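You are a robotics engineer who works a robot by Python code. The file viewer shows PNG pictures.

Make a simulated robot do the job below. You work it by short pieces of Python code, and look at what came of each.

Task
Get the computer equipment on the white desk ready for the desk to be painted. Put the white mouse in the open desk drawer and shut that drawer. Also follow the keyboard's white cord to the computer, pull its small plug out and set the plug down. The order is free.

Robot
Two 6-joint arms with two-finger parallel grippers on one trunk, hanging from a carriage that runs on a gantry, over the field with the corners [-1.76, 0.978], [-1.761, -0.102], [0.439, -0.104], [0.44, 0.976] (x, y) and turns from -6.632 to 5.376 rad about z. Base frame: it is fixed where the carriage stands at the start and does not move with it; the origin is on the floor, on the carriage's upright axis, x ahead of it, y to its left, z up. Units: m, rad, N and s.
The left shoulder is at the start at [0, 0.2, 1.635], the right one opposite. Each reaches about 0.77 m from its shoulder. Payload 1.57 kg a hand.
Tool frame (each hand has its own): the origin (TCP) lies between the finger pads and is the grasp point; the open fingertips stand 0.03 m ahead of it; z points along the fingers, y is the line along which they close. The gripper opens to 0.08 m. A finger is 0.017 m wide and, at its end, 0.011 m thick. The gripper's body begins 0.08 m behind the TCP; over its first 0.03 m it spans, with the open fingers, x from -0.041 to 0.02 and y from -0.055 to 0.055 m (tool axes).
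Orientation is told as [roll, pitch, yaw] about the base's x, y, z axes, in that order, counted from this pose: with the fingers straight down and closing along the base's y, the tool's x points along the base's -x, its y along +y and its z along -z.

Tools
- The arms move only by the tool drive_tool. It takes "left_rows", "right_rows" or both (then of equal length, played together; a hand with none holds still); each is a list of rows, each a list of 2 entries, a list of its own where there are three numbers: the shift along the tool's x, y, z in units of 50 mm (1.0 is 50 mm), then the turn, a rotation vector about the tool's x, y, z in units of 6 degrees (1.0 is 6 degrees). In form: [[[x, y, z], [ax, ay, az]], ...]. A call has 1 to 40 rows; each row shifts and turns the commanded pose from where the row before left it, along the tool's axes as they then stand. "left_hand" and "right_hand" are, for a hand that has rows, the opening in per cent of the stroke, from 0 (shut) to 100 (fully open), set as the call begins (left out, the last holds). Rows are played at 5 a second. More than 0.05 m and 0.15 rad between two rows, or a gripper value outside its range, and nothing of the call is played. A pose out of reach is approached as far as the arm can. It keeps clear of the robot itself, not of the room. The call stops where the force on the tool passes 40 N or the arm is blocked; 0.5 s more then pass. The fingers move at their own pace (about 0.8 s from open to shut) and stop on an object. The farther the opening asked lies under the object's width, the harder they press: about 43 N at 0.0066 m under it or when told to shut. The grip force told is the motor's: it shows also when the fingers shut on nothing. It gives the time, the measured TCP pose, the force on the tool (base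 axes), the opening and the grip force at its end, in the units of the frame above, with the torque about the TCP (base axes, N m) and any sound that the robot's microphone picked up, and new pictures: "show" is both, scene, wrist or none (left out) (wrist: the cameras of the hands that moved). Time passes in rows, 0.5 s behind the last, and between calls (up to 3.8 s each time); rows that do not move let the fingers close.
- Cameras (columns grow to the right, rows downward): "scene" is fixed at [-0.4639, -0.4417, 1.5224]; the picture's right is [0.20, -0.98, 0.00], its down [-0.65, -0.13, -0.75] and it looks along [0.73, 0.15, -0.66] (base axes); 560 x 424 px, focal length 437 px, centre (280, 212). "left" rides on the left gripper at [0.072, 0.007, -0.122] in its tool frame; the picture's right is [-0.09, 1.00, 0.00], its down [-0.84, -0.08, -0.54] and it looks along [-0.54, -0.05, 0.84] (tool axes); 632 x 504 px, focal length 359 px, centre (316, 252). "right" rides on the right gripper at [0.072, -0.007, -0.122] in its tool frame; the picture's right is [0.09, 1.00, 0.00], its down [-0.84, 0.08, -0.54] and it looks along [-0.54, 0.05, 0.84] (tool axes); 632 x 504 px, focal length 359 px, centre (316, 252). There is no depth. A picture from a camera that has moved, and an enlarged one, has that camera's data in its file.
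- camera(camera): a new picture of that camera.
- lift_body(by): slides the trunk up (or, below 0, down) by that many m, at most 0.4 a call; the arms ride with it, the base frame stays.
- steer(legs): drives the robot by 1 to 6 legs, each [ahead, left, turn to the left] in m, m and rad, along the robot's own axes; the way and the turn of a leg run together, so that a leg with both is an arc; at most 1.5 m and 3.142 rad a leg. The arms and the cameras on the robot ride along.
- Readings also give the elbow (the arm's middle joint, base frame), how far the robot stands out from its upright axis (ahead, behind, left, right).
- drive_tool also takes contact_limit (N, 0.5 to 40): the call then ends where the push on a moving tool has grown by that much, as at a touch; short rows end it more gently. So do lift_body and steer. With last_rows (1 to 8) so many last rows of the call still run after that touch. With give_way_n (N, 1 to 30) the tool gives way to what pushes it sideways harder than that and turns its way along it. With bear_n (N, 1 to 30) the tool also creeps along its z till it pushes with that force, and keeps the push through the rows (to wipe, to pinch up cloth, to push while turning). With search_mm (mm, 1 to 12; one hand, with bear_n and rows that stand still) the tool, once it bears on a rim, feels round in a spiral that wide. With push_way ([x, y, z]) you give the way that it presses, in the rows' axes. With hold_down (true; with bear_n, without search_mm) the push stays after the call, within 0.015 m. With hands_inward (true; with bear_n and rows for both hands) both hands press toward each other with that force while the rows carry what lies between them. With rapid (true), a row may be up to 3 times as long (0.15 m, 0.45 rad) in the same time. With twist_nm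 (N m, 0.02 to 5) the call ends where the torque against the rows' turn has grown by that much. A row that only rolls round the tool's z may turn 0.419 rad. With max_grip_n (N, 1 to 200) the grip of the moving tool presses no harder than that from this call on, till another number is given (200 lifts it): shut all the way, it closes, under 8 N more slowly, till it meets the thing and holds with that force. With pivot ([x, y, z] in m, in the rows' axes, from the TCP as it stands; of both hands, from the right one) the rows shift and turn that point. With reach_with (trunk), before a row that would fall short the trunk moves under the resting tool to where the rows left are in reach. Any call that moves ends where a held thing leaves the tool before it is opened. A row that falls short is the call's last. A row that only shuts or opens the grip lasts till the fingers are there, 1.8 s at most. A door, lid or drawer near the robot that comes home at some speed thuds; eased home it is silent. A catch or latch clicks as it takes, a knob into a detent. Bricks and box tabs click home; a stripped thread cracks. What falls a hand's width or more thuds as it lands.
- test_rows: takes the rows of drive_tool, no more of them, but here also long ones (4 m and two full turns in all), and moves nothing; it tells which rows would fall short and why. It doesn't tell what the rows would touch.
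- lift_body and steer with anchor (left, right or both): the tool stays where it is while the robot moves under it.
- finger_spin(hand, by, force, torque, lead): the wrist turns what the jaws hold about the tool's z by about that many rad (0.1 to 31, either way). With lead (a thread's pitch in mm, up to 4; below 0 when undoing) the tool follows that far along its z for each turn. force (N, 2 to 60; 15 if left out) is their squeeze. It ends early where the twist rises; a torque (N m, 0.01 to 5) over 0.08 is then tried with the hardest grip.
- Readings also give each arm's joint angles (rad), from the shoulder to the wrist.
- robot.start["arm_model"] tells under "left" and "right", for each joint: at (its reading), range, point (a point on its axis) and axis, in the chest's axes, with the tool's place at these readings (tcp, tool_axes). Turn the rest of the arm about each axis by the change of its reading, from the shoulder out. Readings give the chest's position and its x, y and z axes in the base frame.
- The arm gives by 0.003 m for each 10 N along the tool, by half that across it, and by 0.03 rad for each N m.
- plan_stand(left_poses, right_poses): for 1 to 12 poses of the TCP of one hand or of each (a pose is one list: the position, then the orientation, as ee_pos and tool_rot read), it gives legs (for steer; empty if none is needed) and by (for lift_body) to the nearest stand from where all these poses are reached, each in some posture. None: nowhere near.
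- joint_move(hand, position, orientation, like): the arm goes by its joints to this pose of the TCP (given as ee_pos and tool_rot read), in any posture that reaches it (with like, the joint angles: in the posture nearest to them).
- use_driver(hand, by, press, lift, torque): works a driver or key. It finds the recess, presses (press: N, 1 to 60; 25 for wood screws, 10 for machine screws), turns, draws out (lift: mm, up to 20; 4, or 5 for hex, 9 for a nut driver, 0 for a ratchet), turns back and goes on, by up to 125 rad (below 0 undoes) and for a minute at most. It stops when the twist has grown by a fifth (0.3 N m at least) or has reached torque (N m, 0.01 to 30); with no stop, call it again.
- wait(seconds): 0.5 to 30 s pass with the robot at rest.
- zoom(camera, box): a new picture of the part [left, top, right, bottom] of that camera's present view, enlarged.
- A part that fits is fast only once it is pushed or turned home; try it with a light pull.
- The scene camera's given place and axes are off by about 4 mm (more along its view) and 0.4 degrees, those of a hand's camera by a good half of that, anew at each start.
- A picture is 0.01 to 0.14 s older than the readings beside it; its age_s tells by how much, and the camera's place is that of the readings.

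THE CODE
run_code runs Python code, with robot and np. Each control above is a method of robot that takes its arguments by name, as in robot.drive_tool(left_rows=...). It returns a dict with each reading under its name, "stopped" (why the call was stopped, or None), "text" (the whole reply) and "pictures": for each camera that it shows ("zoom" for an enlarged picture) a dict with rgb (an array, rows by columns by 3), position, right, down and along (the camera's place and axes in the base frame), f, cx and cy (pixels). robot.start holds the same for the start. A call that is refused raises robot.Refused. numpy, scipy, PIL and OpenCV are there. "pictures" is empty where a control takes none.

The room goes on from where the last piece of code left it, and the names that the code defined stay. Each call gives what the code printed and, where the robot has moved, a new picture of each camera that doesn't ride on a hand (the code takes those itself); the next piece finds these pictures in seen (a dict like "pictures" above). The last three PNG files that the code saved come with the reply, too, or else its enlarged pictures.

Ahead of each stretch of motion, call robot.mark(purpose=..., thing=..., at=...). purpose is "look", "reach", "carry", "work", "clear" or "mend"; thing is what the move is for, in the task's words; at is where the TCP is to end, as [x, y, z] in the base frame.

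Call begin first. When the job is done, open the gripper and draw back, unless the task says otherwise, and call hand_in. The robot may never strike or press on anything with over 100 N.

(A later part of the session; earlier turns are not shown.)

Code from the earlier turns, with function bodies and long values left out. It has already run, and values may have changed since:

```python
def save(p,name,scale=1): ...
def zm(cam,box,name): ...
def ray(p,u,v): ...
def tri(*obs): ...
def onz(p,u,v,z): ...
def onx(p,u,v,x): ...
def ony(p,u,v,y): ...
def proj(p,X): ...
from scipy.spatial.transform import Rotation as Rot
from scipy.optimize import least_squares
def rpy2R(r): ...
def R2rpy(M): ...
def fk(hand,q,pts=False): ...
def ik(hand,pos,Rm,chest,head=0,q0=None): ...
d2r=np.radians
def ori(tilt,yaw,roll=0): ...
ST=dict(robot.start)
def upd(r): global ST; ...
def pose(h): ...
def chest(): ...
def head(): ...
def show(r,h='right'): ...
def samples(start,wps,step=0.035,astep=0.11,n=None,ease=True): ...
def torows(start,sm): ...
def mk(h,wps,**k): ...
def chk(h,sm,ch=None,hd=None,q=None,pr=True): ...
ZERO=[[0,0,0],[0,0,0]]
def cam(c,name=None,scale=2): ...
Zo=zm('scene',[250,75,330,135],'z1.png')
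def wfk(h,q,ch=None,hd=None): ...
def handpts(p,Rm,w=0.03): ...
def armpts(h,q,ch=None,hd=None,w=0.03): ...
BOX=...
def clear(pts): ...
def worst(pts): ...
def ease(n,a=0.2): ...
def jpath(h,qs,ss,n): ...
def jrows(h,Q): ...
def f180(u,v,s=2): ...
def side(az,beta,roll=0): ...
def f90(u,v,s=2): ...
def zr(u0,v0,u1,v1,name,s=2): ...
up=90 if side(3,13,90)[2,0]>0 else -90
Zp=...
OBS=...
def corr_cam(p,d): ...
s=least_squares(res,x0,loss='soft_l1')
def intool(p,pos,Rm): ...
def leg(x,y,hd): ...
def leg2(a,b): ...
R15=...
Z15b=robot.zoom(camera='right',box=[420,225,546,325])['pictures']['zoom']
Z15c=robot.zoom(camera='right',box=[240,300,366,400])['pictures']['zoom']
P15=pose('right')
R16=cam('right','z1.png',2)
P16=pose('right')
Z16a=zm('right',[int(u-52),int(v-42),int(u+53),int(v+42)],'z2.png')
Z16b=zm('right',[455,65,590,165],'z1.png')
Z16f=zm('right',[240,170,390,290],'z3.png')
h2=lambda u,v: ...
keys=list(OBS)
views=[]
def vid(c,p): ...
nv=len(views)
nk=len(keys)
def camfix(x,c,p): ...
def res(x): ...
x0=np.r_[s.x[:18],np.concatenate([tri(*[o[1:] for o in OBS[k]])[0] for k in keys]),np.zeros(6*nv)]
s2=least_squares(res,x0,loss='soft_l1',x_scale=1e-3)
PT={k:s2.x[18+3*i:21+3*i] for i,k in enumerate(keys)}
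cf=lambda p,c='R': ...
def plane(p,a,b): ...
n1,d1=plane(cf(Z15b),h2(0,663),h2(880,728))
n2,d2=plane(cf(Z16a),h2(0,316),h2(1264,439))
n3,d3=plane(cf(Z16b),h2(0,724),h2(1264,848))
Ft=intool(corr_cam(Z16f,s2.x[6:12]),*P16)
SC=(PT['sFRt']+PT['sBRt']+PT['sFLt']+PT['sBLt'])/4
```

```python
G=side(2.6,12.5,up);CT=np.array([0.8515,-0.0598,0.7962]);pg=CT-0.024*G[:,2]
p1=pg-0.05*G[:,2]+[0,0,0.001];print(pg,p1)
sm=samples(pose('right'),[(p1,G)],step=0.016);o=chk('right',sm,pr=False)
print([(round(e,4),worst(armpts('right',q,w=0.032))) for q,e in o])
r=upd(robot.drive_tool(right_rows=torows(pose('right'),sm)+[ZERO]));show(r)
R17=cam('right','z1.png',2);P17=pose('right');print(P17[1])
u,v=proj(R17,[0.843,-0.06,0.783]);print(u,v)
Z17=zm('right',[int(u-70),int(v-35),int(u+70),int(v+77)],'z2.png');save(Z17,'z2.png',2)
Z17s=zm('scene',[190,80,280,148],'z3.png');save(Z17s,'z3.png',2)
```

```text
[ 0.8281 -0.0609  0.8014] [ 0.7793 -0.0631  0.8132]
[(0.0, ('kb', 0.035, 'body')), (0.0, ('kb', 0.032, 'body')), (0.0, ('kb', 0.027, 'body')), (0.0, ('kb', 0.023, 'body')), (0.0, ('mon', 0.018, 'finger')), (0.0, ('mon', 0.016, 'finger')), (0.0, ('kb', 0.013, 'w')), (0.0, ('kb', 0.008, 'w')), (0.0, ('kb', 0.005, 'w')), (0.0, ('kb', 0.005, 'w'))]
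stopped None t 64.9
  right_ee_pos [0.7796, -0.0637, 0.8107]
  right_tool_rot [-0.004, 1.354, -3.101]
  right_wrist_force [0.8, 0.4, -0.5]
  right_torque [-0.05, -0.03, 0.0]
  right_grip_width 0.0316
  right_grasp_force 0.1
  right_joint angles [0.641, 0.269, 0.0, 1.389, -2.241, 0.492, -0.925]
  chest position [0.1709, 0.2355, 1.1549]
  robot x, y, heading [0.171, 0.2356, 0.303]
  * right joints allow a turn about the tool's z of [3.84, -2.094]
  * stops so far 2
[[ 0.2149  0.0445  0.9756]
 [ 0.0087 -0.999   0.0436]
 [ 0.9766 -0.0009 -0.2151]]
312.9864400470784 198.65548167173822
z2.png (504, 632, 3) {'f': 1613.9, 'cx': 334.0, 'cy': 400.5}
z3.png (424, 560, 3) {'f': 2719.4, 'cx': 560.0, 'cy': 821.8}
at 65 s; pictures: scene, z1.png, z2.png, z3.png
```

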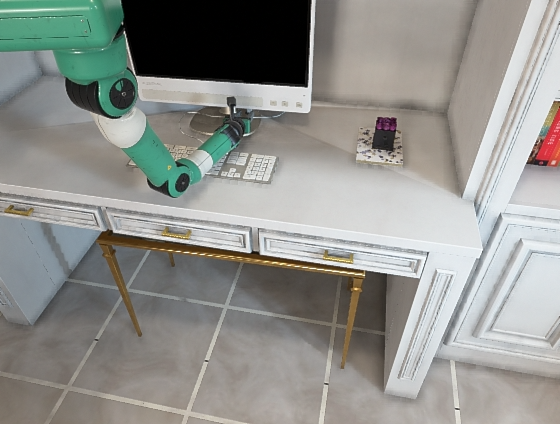

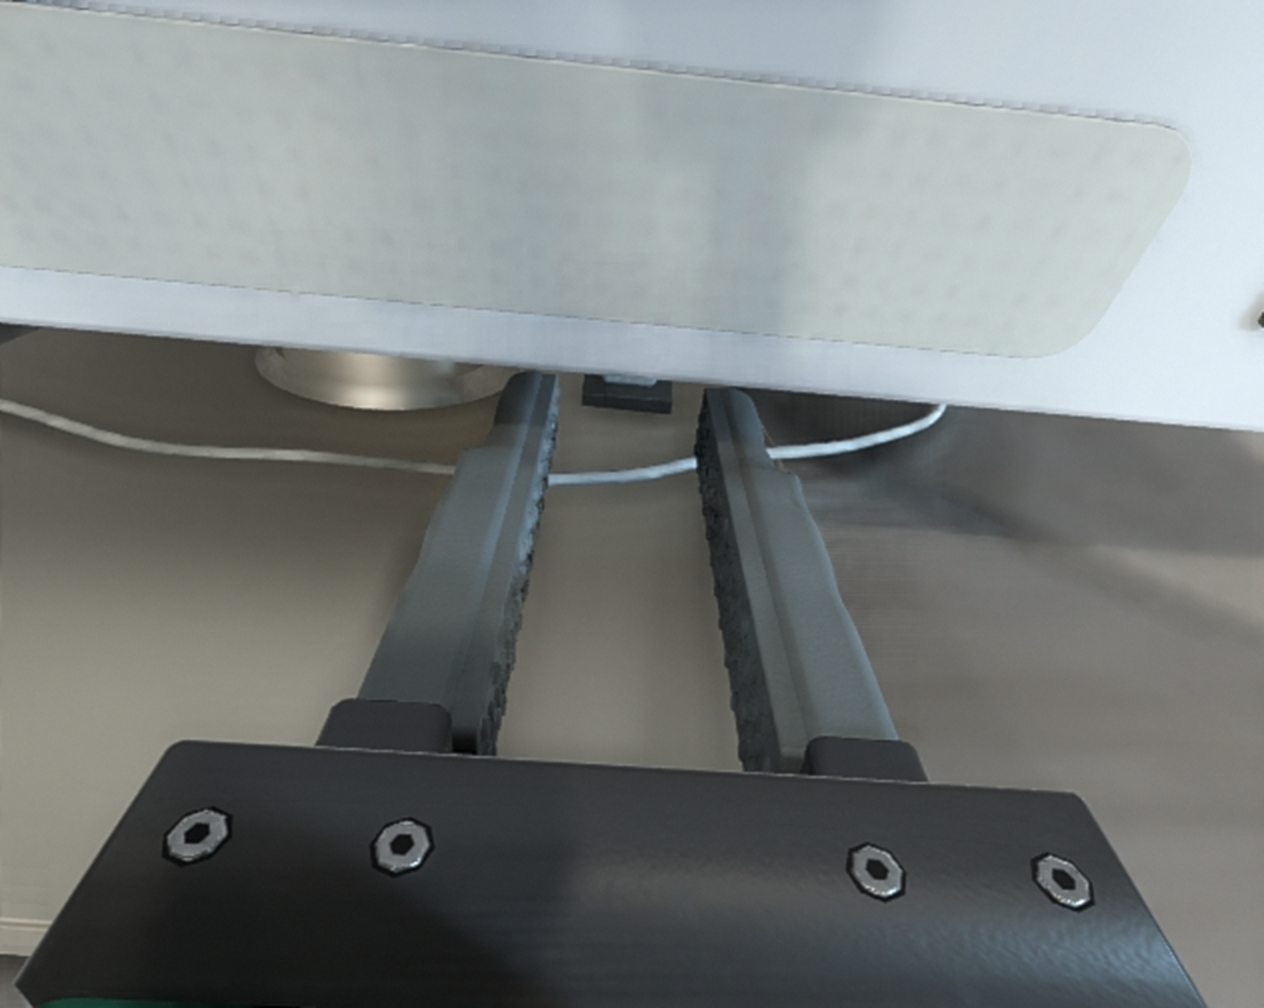

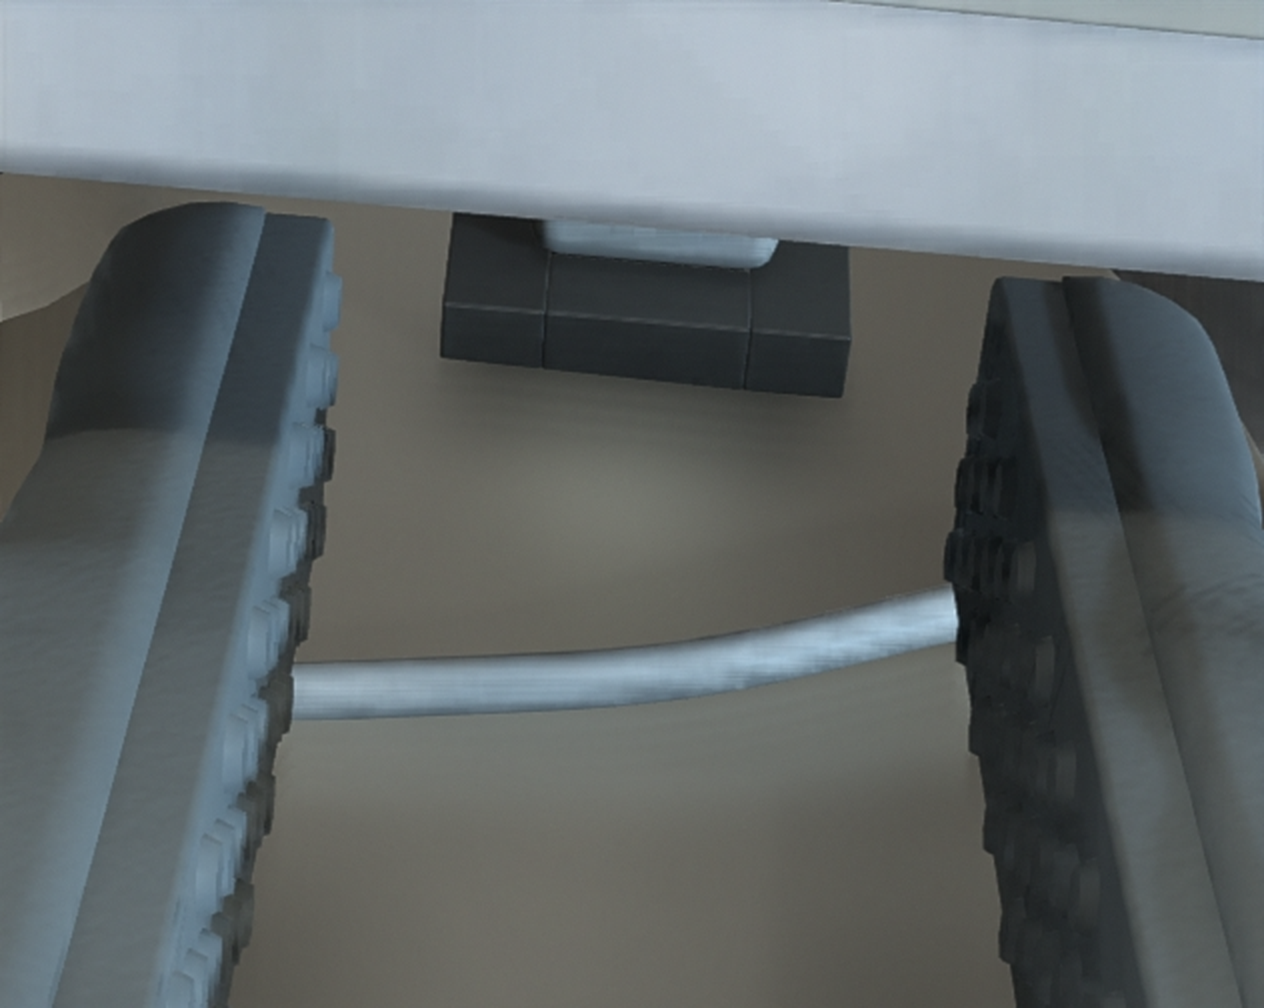

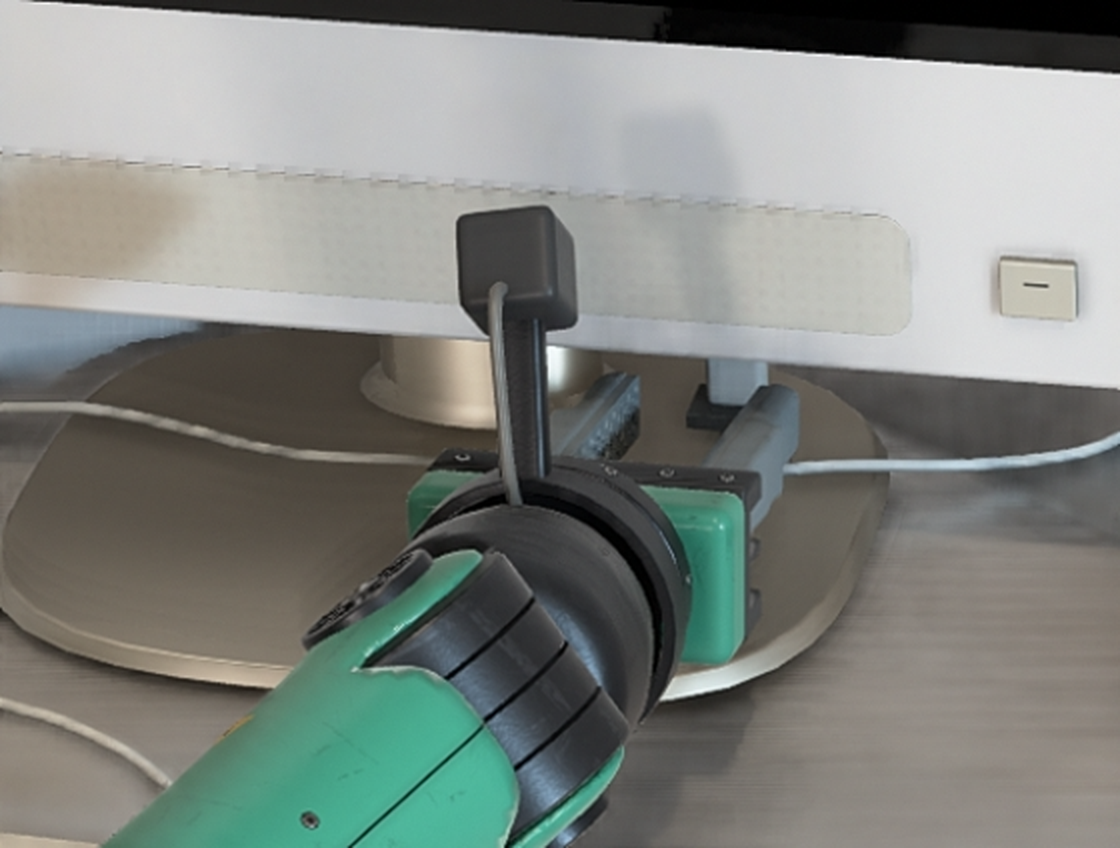

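```python
E0=np.array([0.7745,-0.06,0.838]);ED=np.array([-0.0436,1,0])
def locate(p,pts,edge):
    q0=corr_cam(p,s2.x[6:12])
    def f(d):
        q=corr_cam(q0,d);o=[d[:3]/0.003,d[3:]/0.002]
        for X,uv in pts: o.append((proj(q,X)-np.array(uv))/2)
        n,dd=plane(q,*edge);o.append([(n@E0-dd)/0.0004])
        return np.concatenate(o)
    so=least_squares(f,np.zeros(6),x_scale=1e-3);q=corr_cam(q0,so.x);print('shift',q['position']-q0['position'],so.fun.round(1));return q
Q17=locate(Z17,[(PT['sFRb'],h2(842,397)),(PT['sFRt'],h2(850,338)),(PT['sFLt'],h2(443,304))],(h2(0,172),h2(1264,281)))
# tool-frame vector from camera to the middle of the fingertips' upper edge
tipv=(onx(Ft,*h2(327,148),0.008)+onx(Ft,*h2(949,201),0.008))/2-Ft['position']
Cm=np.c_[Ft['right'],Ft['down'],Ft['along']];tipc=Cm.T@tipv
def tcp_from(q,Rm): return q['position']+np.c_[q['right'],q['down'],q['along']]@tipc-Rm@[0.008,0,0.0297]
tv=tcp_from(Q17,P17[1]);print('tcp by vision',tv,'read',P17[0],'fk',wfk('right',ST['right_joint angles'])[0])
goal=np.array([SC[0],SC[1],0.7958])-0.024*G[:,2];print(goal,goal-tv)
```

```text
shift [ 0.0008  0.0014 -0.0007] [-0.5 -0.1  0.3 -0.1 -0.1  0.1 -0.7 -0.4  0.3  0.7  0.2 -0.1 -0.3]
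tcp by vision [ 0.779  -0.0617  0.8106] read [ 0.7796 -0.0637  0.8107] fk [ 0.7785 -0.0627  0.8105]
[ 0.8281 -0.0601  0.801 ] [ 0.049   0.0016 -0.0096]
at 65 s; pictures: none, as the robot has not moved
```

```python
def rel(d,n=1,**k):
    p,Rm=pose('right');return [[(Rm.T@np.array(d)/0.05/n).tolist(),[0,0,0]]]*n
r=upd(robot.drive_tool(right_rows=rel([0.0485,0.0018,-0.009],10)+[ZERO]*2,contact_limit=3.5));show(r)
print('fk',wfk('right',ST['right_joint angles'])[0])
R18=cam('right','z1.png',2);P18=pose('right')
Z18s=zm('scene',[200,85,270,138],'z3.png');save(Z18s,'z3.png',2)
```

```text
stopped None t 67.5
  right_ee_pos [0.828, -0.06, 0.8024]
  right_tool_rot [-0.003, 1.352, -3.099]
  right_wrist_force [0.1, -0.7, 1.7]
  right_torque [0.0, -0.01, -0.01]
  right_grip_width 0.0316
  right_grasp_force 0.1
  right_joint angles [0.592, 0.454, 0.0, 1.066, -2.047, 0.375, -1.14]
  chest position [0.1709, 0.2354, 1.1549]
  robot x, y, heading [0.171, 0.2356, 0.303]
  * left_mean force [-0.21, -0.38, -0.24]
  * right_mean force [0.47, 0.04, 0.28]
  * right joints allow a turn about the tool's z of [4.189, -1.745]
  * stops so far 2
fk [ 0.828  -0.0598  0.8037]
z3.png (424, 560, 3) {'f': 3496.3, 'cx': 640.0, 'cy': 1016.0}
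at 68 s; pictures: scene, z1.png, z3.png
```

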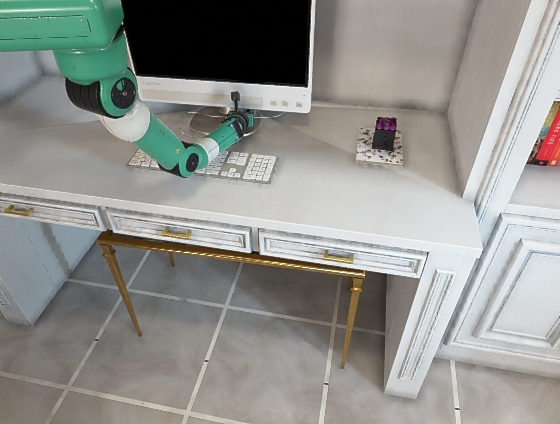

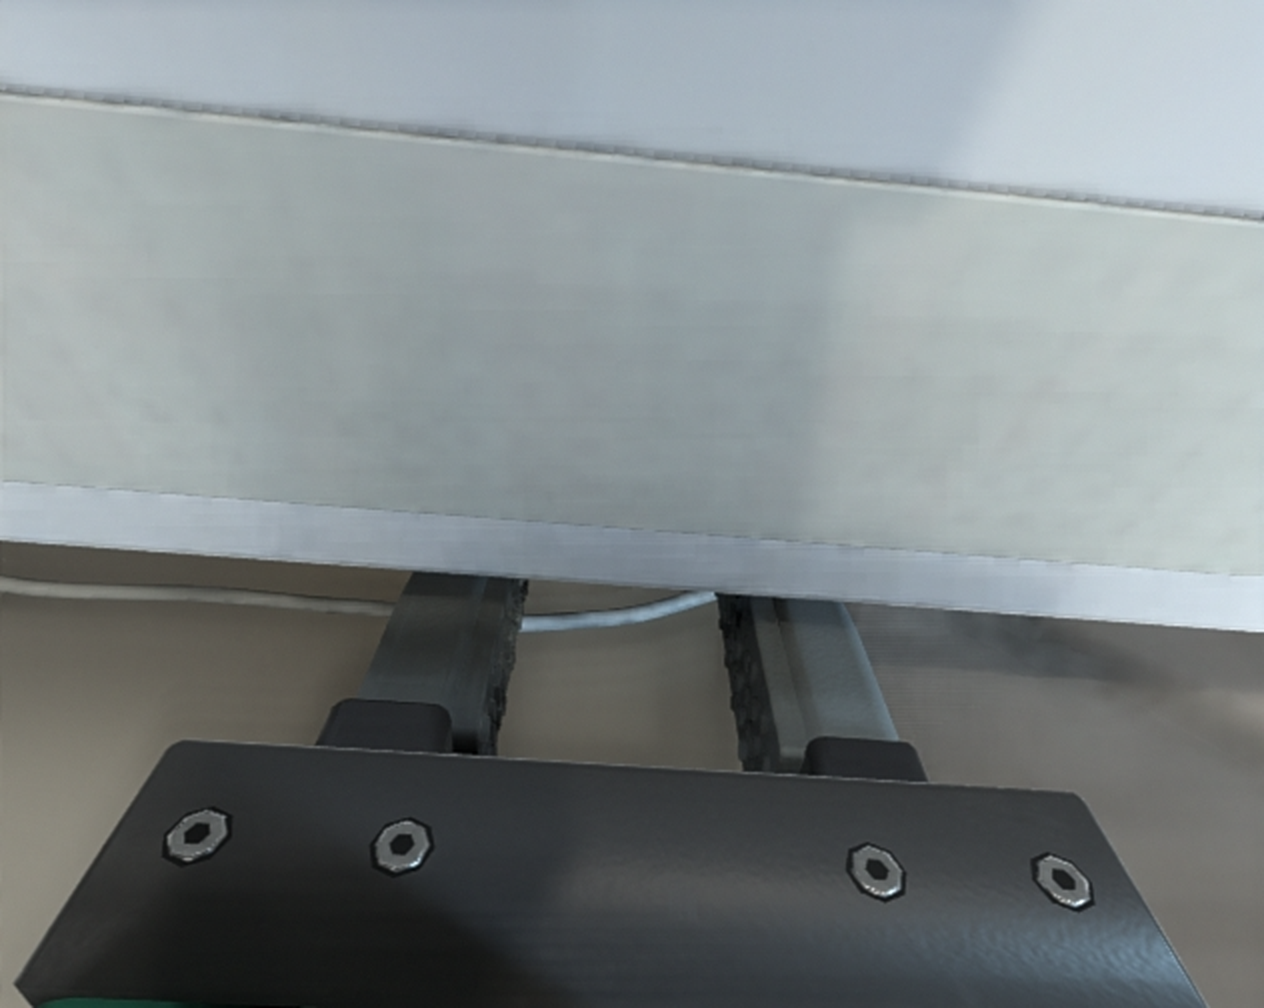

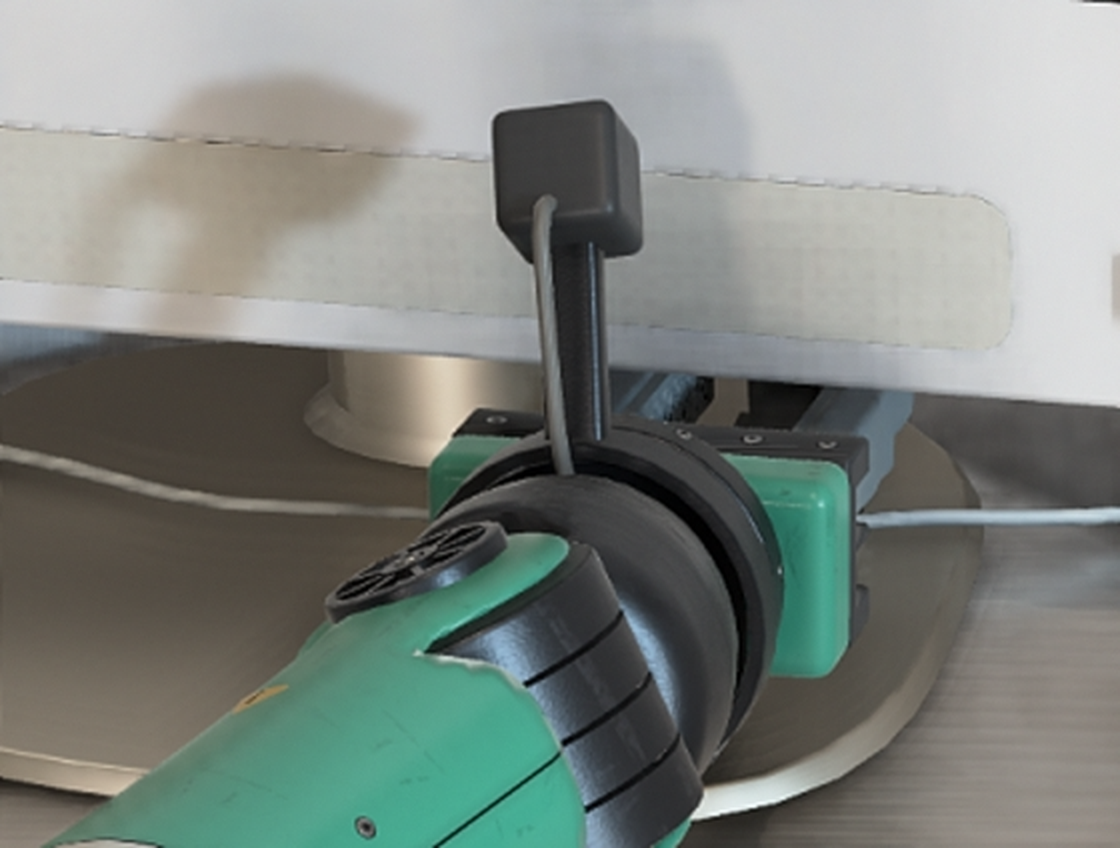

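```python
r=upd(robot.drive_tool(right_rows=rel([0,0,-0.0013])+[ZERO]*7,right_hand=0,max_grip_n=30));show(r)
print('fk',wfk('right',ST['right_joint angles'])[0]);PG=pose('right')
Z19s=zm('scene',[215,95,265,133],'z3.png');save(Z19s,'z3.png',2)
R19=cam('right','z1.png',1)
```

```text
stopped None t 69.2
  right_ee_pos [0.8288, -0.0609, 0.8024]
  right_tool_rot [-0.001, 1.355, -3.099]
  right_wrist_force [0.2, -1.7, 0.1]
  right_torque [0.03, -0.01, -0.04]
  right_grip_width 0.0148
  right_grasp_force 27.2
  right_joint angles [0.592, 0.456, 0.0, 1.061, -2.049, 0.37, -1.14]
  chest position [0.171, 0.2351, 1.1549]
  robot x, y, heading [0.1711, 0.2356, 0.303]
  * left_mean force [-0.23, -0.18, 0.0]
  * right_mean force [-0.33, -0.91, 1.09]
  * right joints allow a turn about the tool's z of [4.189, -1.745]
  * stops so far 2
fk [ 0.8285 -0.0613  0.803 ]
z3.png (424, 560, 3) {'f': 4876.5, 'cx': 726.3, 'cy': 1305.5}
at 69 s; pictures: scene, z3.png, z1.png
```

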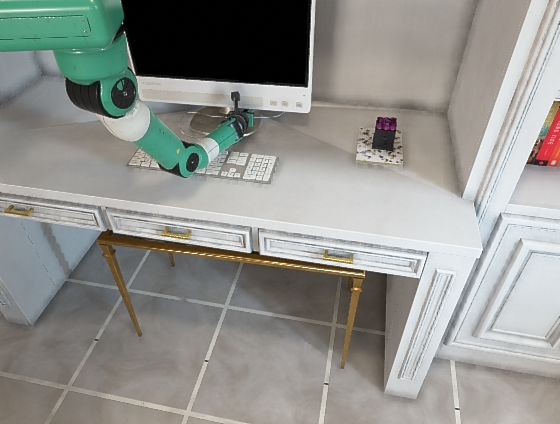

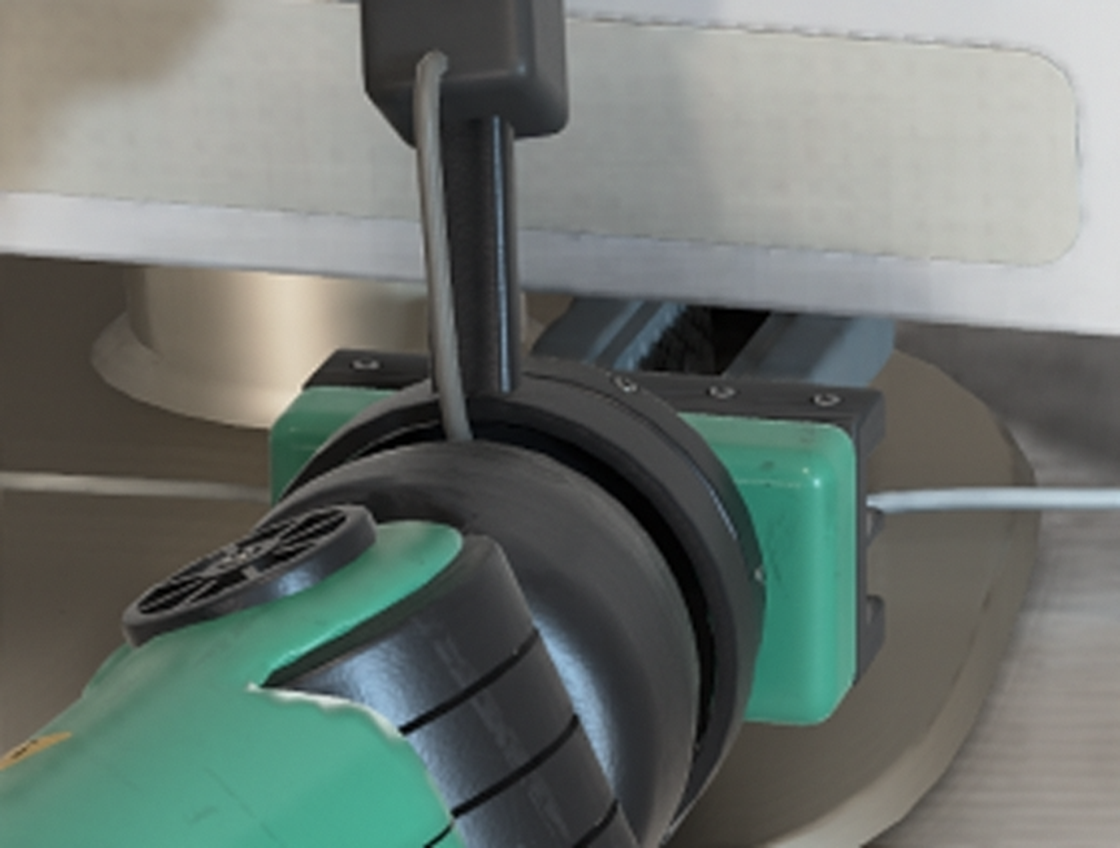

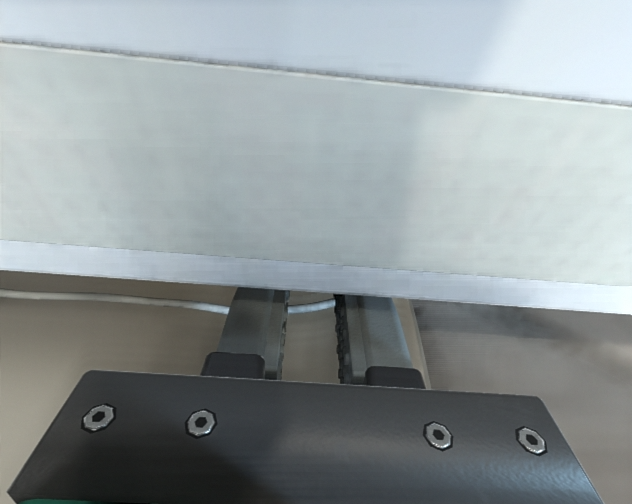

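```python
robot.mark(purpose='work',thing="small plug of the keyboard's white cord",at=(PG[0]+[0,0,0.016]).tolist())
r=upd(robot.drive_tool(right_rows=rel([0,0,0.0125],6)+[ZERO]*2,contact_limit=25));show(r)
print('fk',wfk('right',ST['right_joint angles'])[0])
Z20s=zm('scene',[215,95,265,133],'z3.png');save(Z20s,'z3.png',2)
R20=cam('right','z1.png',1.5)
```

```text
stopped None t 71.0
  right_ee_pos [0.8274, -0.0612, 0.8147]
  right_tool_rot [-0.003, 1.352, -3.1]
  right_wrist_force [-0.9, 0.1, 0.4]
  right_torque [0.03, -0.02, 0.0]
  right_grip_width 0.0148
  right_grasp_force 26.9
  right_joint angles [0.592, 0.44, 0.0, 1.136, -2.175, 0.405, -1.002]
  chest position [0.1709, 0.2355, 1.1549]
  robot x, y, heading [0.171, 0.2356, 0.303]
  * left_mean force [0.16, 0.11, 0.2]
  * right_mean force [0.28, -0.04, 0.17]
  * right joints allow a turn about the tool's z of [4.014, -1.92]
  * heard pop
  * stops so far 2
fk [ 0.8264 -0.0596  0.8136]
z3.png (424, 560, 3) {'f': 4876.5, 'cx': 726.3, 'cy': 1305.5}
at 71 s; pictures: scene, z3.png, z1.png
```

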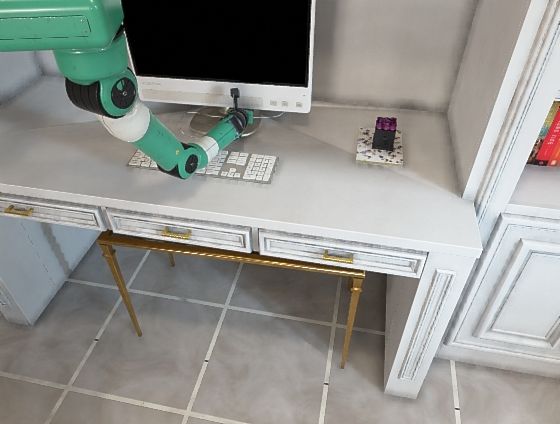

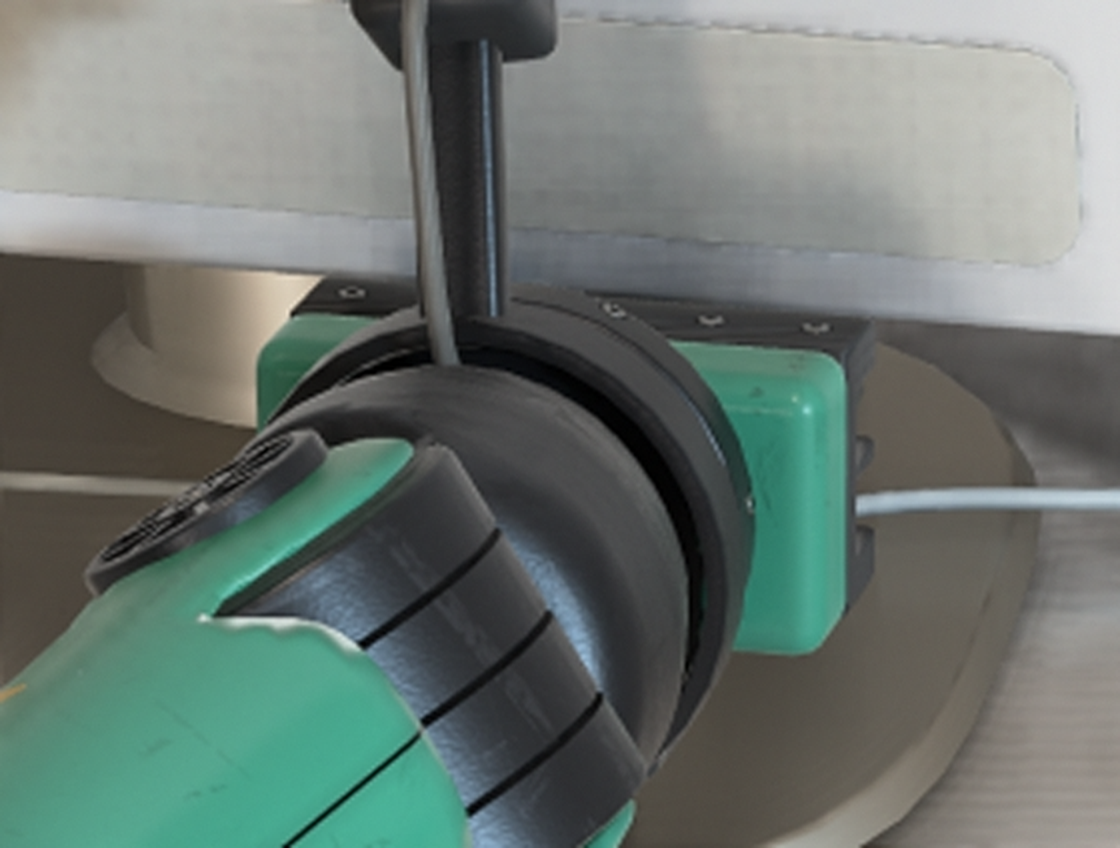

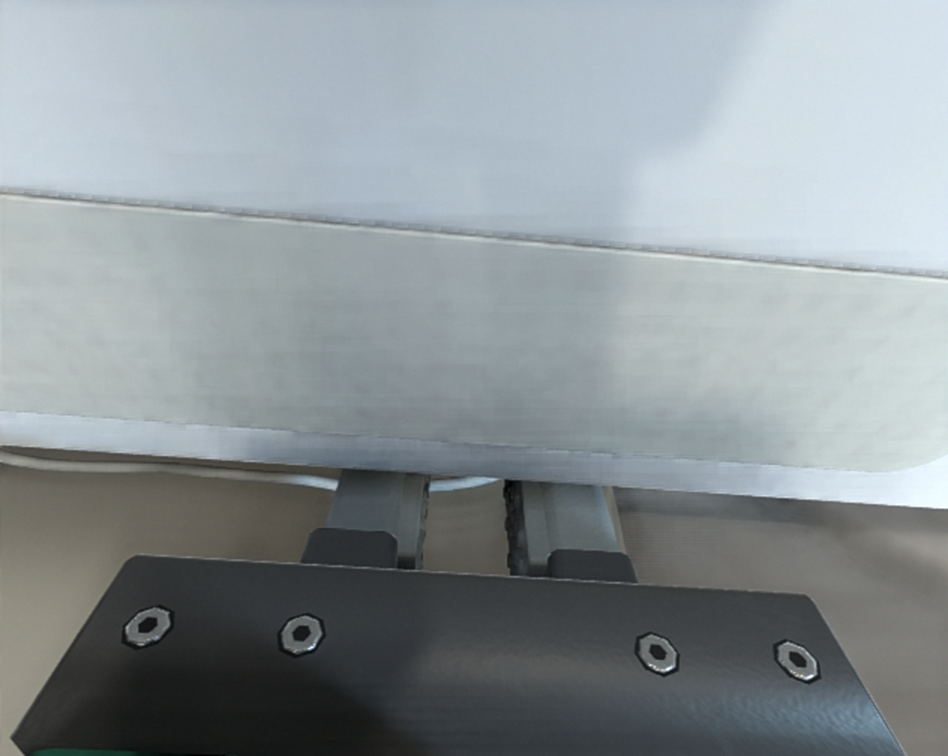

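```python
robot.mark(purpose='carry',thing="small plug of the keyboard's white cord",at=[0.68,-0.2,0.80])
p,Rm=pose('right')
R2_=Rm@Rot.from_rotvec([0,d2r(3),0]).as_matrix();print(Rm[:,2],R2_[:,2])
pv=p-0.055*Rm[:,2];pa=pv+0.055*R2_[:,2]+[-0.0015,0,0]
pb=pa-0.03*R2_[:,2]+[0,-0.006,-0.001]
sm=samples((p,Rm),[(pa,R2_)],n=3,ease=False)+samples((pa,R2_),[(pb,R2_)],n=7,ease=False)
assert R2_[2,2]>Rm[2,2]
r=upd(robot.drive_tool(right_rows=torows((p,Rm),sm),contact_limit=4));show(r)
R21=cam('right','z1.png',1.5)
```

```text
[ 0.9752  0.0436 -0.2171] [ 0.9852  0.044  -0.1657]
stopped None t 73.6
  right_ee_pos [0.7977, -0.0677, 0.8216]
  right_tool_rot [-0.014, 1.4, -3.108]
  right_wrist_force [0.4, -0.3, -0.2]
  right_torque [0.01, -0.01, 0.0]
  right_grip_width 0.0148
  right_grasp_force 27.3
  right_joint angles [0.637, 0.332, 0.0, 1.295, -2.108, 0.443, -1.054]
  chest position [0.171, 0.2355, 1.1549]
  robot x, y, heading [0.1711, 0.2357, 0.303]
  * right joints allow a turn about the tool's z of [4.014, -1.92]
  * stops so far 2
at 74 s; pictures: scene, z1.png
```

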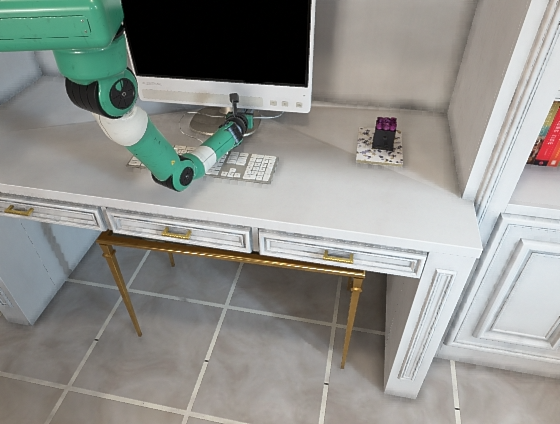

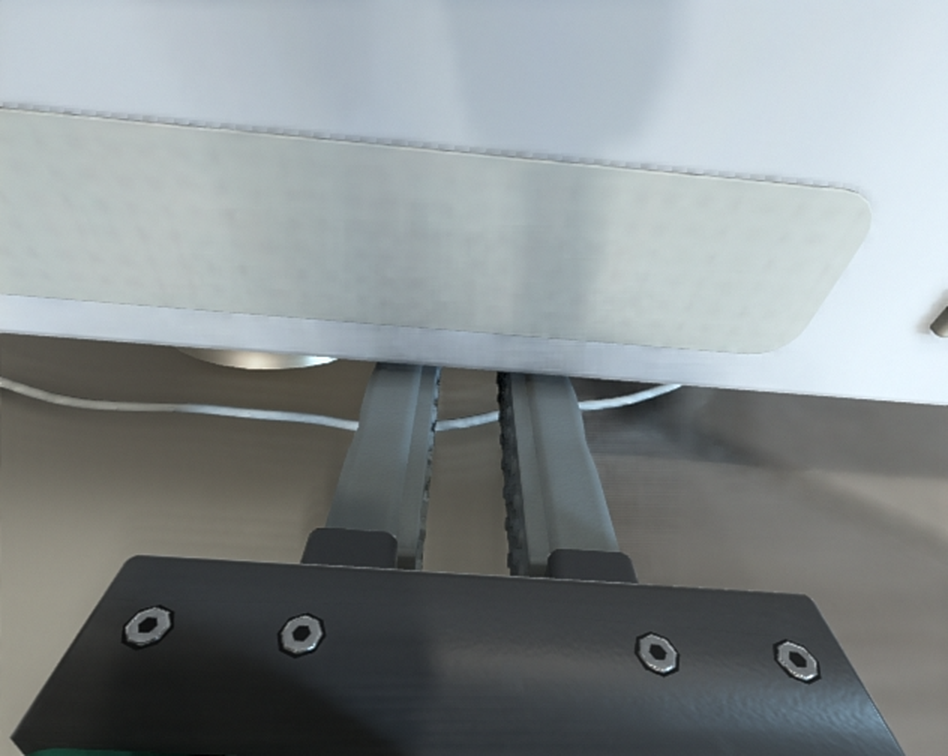

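```python
def cp(c,az,b): 
    Rm=side(az,b,up);return (np.array(c)-0.024*Rm[:,2],Rm)
BOX['mon']=([0.770,-0.29,0.838],[0.81,0.29,1.3]);BOX['foot']=([0.70,-0.108,0.76],[0.89,0.13,0.779])
for az in (15,30,45):
  for b in (60,66,72):
    q,e=ik('right',*cp([0.70,-0.20,0.787],az,b),chest(),head(),[1,0.7,0,1.2,-2.6,1.6,-1]);print(az,b,q.round(2),round(e,4))
wp=[cp([0.815,-0.125,0.813],2.6,12),cp([0.80,-0.15,0.804],3,17),cp([0.75,-0.172,0.805],7,26),cp([0.70,-0.20,0.80],28,64)]
sm=samples(pose('right'),wp,step=0.016,astep=0.09);o=chk('right',sm,pr=False)
for (q,e),(p,Rm) in zip(o,sm): print((p+0.024*Rm[:,2]).round(3),q.round(2),round(e,4),worst(armpts('right',q,w=0.015)))
rows=torows(pose('right'),sm);print(len(rows),robot.test_rows(right_rows=rows)['text'])
```

```text
15 60 [ 0.97  0.68  0.    1.29 -2.73  1.64 -0.83] 0.0
15 66 [ 0.93  0.75  0.    1.21 -2.82  1.68 -0.81] 0.0
15 72 [ 0.91  0.82  0.    1.1  -2.86  1.71 -0.81] 0.0077
30 60 [ 1.    0.8   0.    1.06 -2.65  1.66 -1.13] 0.0
30 66 [ 0.96  0.84  0.    1.02 -2.75  1.69 -1.1 ] 0.0
30 72 [ 0.91  0.9   0.    0.94 -2.86  1.7  -1.08] 0.0
45 60 [ 1.01  0.98  0.    0.69 -2.62  1.62 -1.46] 0.0
45 66 [ 0.97  0.99  0.    0.71 -2.72  1.64 -1.41] 0.0
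45 72 [ 0.92  1.02  0.    0.7  -2.83  1.66 -1.37] 0.0
[ 0.821 -0.069  0.817] [ 0.64  0.34  0.    1.29 -2.1   0.45 -1.06] 0.0 ('mon', 0.001, 'finger')
[ 0.821 -0.074  0.817] [ 0.66  0.35  0.    1.28 -2.09  0.47 -1.07] 0.0 ('mon', 0.001, 'finger')
[ 0.821 -0.084  0.817] [ 0.68  0.36  0.    1.27 -2.08  0.49 -1.09] 0.0 ('mon', 0.001, 'finger')
[ 0.82  -0.096  0.816] [ 0.71  0.37  0.    1.25 -2.06  0.52 -1.12] 0.0 ('mon', 0.002, 'finger')
[ 0.818 -0.111  0.815] [ 0.75  0.39  0.    1.22 -2.03  0.55 -1.15] 0.0 ('mon', 0.003, 'finger')
[ 0.815 -0.126  0.813] [ 0.79  0.41  0.    1.2  -2.02  0.59 -1.17] 0.0 ('mon', 0.006, 'finger')
[ 0.808 -0.14   0.807] [ 0.83  0.42  0.    1.2  -2.08  0.65 -1.12] 0.0 ('mon', 0.011, 'finger')
[ 0.798 -0.151  0.804] [ 0.86  0.42  0.    1.23 -2.15  0.72 -1.06] 0.0 ('kb', 0.014, 'w')
[ 0.784 -0.159  0.804] [ 0.9   0.41  0.    1.29 -2.21  0.83 -1.01] 0.0 ('mon', 0.017, 'finger')
[ 0.766 -0.166  0.804] [ 0.94  0.4   0.    1.36 -2.25  0.93 -0.97] 0.0 ('kb', 0.023, 'body')
[ 0.752 -0.171  0.805] [ 0.98  0.4   0.    1.41 -2.29  1.03 -0.94] 0.0 ('kb', 0.023, 'body')
[ 0.744 -0.175  0.805] [ 1.    0.43  0.    1.42 -2.34  1.14 -0.93] 0.0 ('desk', 0.024, 'finger')
[ 0.736 -0.179  0.804] [ 1.01  0.47  0.    1.42 -2.39  1.24 -0.92] 0.0 ('desk', 0.024, 'finger')
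[ 0.729 -0.183  0.803] [ 1.02  0.51  0.    1.41 -2.43  1.34 -0.92] 0.0 ('desk', 0.023, 'finger')
[ 0.722 -0.187  0.803] [ 1.02  0.56  0.    1.39 -2.48  1.44 -0.93] 0.0 ('desk', 0.022, 'finger')
[ 0.715 -0.191  0.802] [ 1.02  0.61  0.    1.35 -2.52  1.52 -0.95] 0.0 ('desk', 0.022, 'finger')
[ 0.71  -0.194  0.801] [ 1.01  0.66  0.    1.31 -2.57  1.59 -0.97] 0.0 ('desk', 0.021, 'finger')
[ 0.705 -0.196  0.801] [ 1.    0.72  0.    1.25 -2.62  1.65 -1.  ] 0.0 ('desk', 0.021, 'finger')
[ 0.703 -0.198  0.801] [ 0.99  0.76  0.    1.19 -2.67  1.68 -1.02] 0.0 ('desk', 0.02, 'finger')
[ 0.701 -0.199  0.8  ] [ 0.98  0.8   0.    1.14 -2.7   1.7  -1.04] 0.0 ('desk', 0.02, 'finger')
[ 0.7 -0.2  0.8] [ 0.97  0.82  0.    1.11 -2.72  1.71 -1.05] 0.0 ('desk', 0.02, 'finger')
[ 0.7 -0.2  0.8] [ 0.97  0.82  0.    1.1  -2.72  1.72 -1.05] 0.0 ('desk', 0.02, 'finger')
22 every row is in reach
at 74 s; pictures: scene
```

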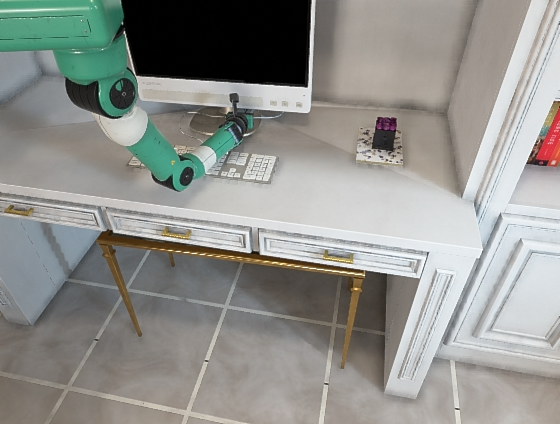

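```python
wp=[cp([0.815,-0.125,0.811],2.6,12),cp([0.80,-0.15,0.804],3,17),cp([0.75,-0.172,0.805],7,26),cp([0.70,-0.20,0.80],30,66)]
rows=torows(pose('right'),samples(pose('right'),wp,step=0.016,astep=0.09))
r=upd(robot.drive_tool(right_rows=rows,contact_limit=6));show(r)
R22=cam('right','z1.png',2)
Z22s=zm('scene',[170,75,330,196],'z3.png');save(Z22s,'z3.png',2)
```

```text
stopped None t 83.0
  right_ee_pos [0.6907, -0.2052, 0.8211]
  right_tool_rot [0.006, 0.421, -2.618]
  right_wrist_force [0.4, 0.4, -0.9]
  right_torque [0.02, 0.01, -0.01]
  right_grip_width 0.0148
  right_grasp_force 27.4
  right_joint angles [0.955, 0.843, 0.0, 1.073, -2.751, 1.73, -1.08]
  chest position [0.171, 0.2354, 1.1549]
  robot x, y, heading [0.171, 0.2357, 0.303]
  * right joints allow a turn about the tool's z of [4.014, -1.92]
  * stops so far 2
z3.png (424, 560, 3) {'f': 1529.7, 'cx': 385.0, 'cy': 479.8}
at 83 s; pictures: scene, z1.png, z3.png
```

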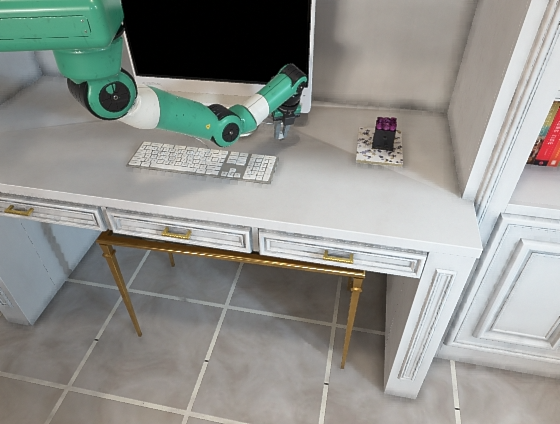

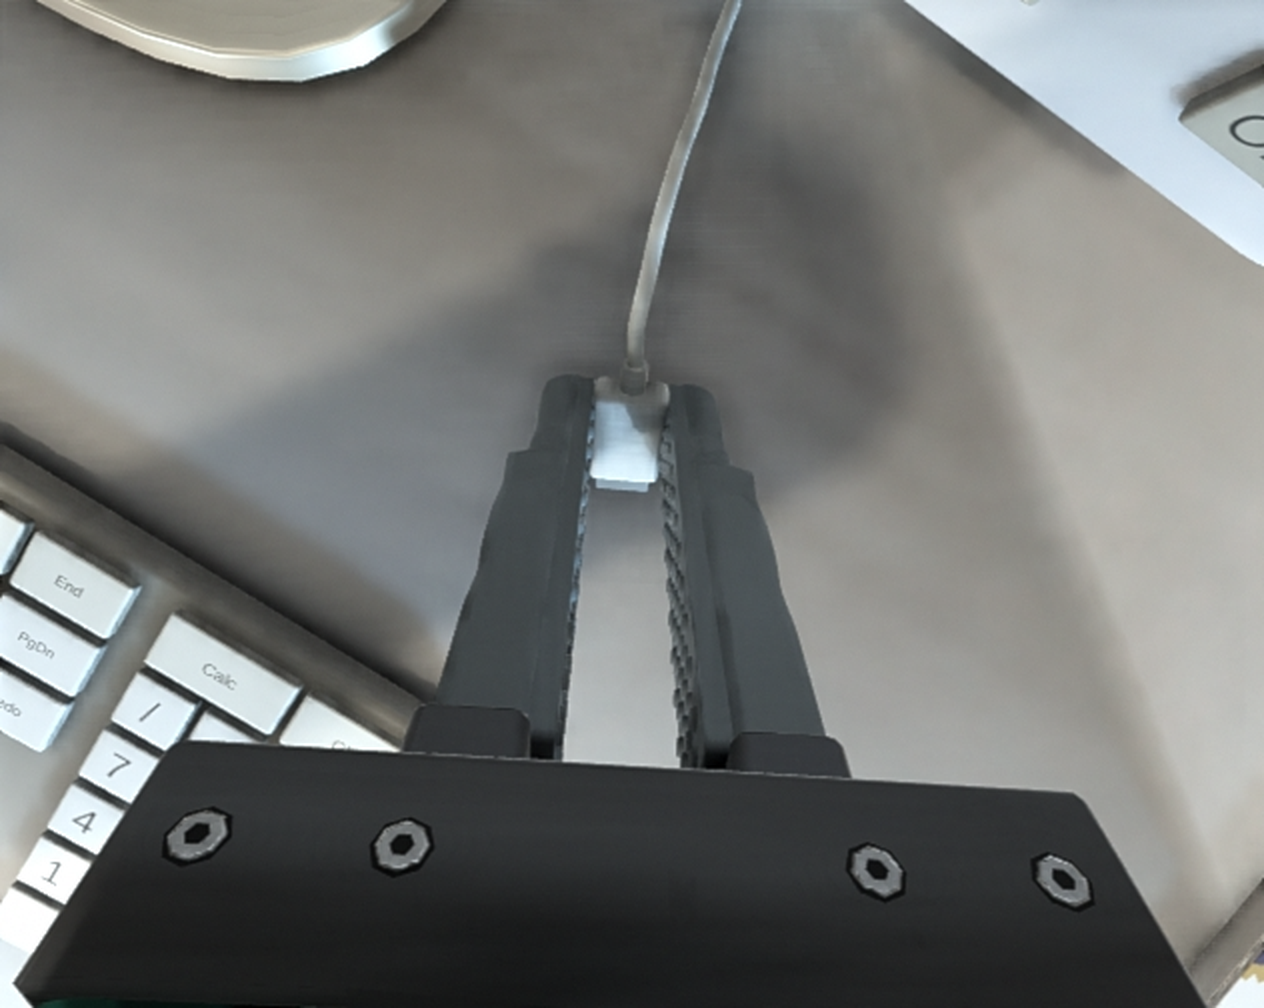

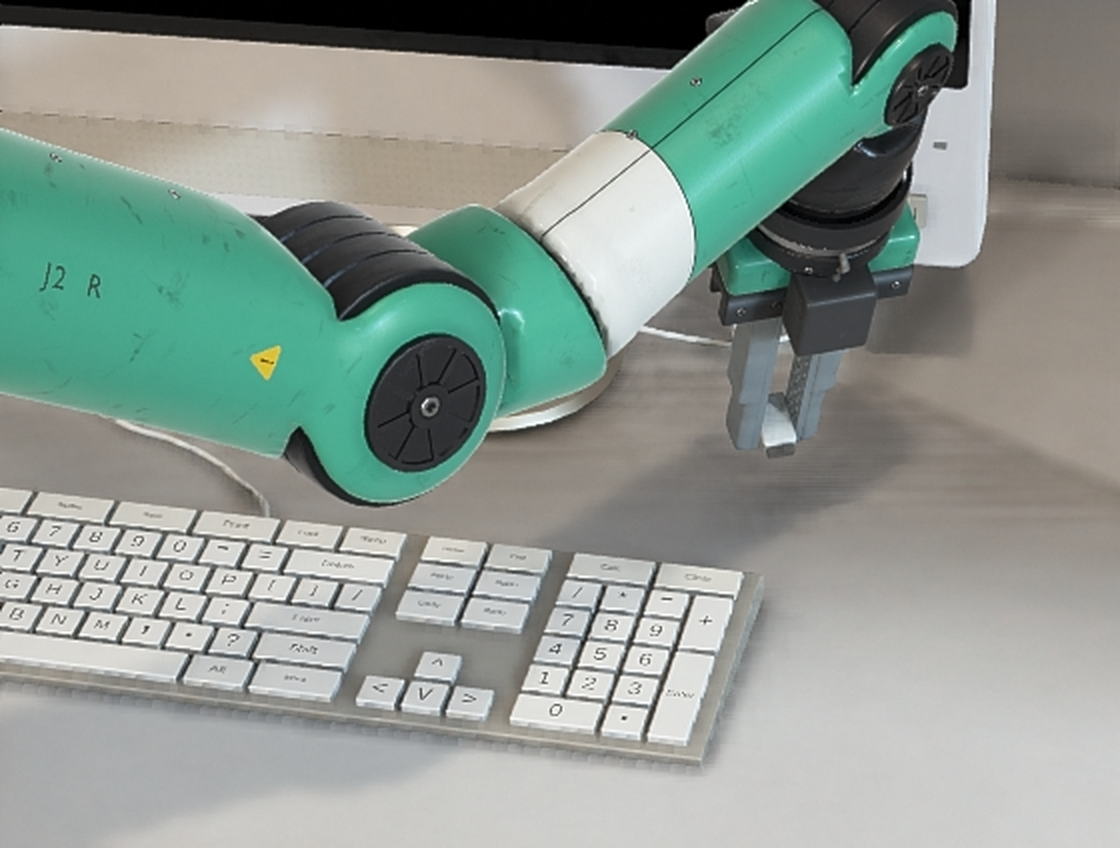

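```python
r=upd(robot.drive_tool(right_rows=rel([0,0,-0.0195],9),contact_limit=2.5));show(r)
R23=cam('right','z1.png',1.5)
Z23s=zm('scene',[250,110,310,155],'z3.png');save(Z23s,'z3.png',1.5)
```

```text
stopped stopped in row 9 (right hand): the force on the tool changed by as much as was asked; the commanded pose now lies on the row's line, as far along as the tool got t 85.7
  right_ee_pos [0.6913, -0.2062, 0.8025]
  right_tool_rot [0.006, 0.421, -2.618]
  right_wrist_force [-0.7, 0.5, 0.0]
  right_torque [0.03, 0.0, 0.0]
  right_grip_width 0.0148
  right_grasp_force 27.3
  right_joint angles [0.956, 0.831, 0.0, 1.018, -2.754, 1.667, -1.108]
  chest position [0.171, 0.2354, 1.1549]
  robot x, y, heading [0.171, 0.2356, 0.303]
  * right joints allow a turn about the tool's z of [4.014, -1.745]
  * stops so far 2
  * stopped in row 9 (right hand) the force on the tool changed by as much as was asked; the commanded pose now lies on the row's line, as far along as the tool got
z3.png (424, 560, 3) {'f': 4079.1, 'cx': 280.0, 'cy': 954.0}
at 86 s; pictures: scene, z1.png, z3.png
```

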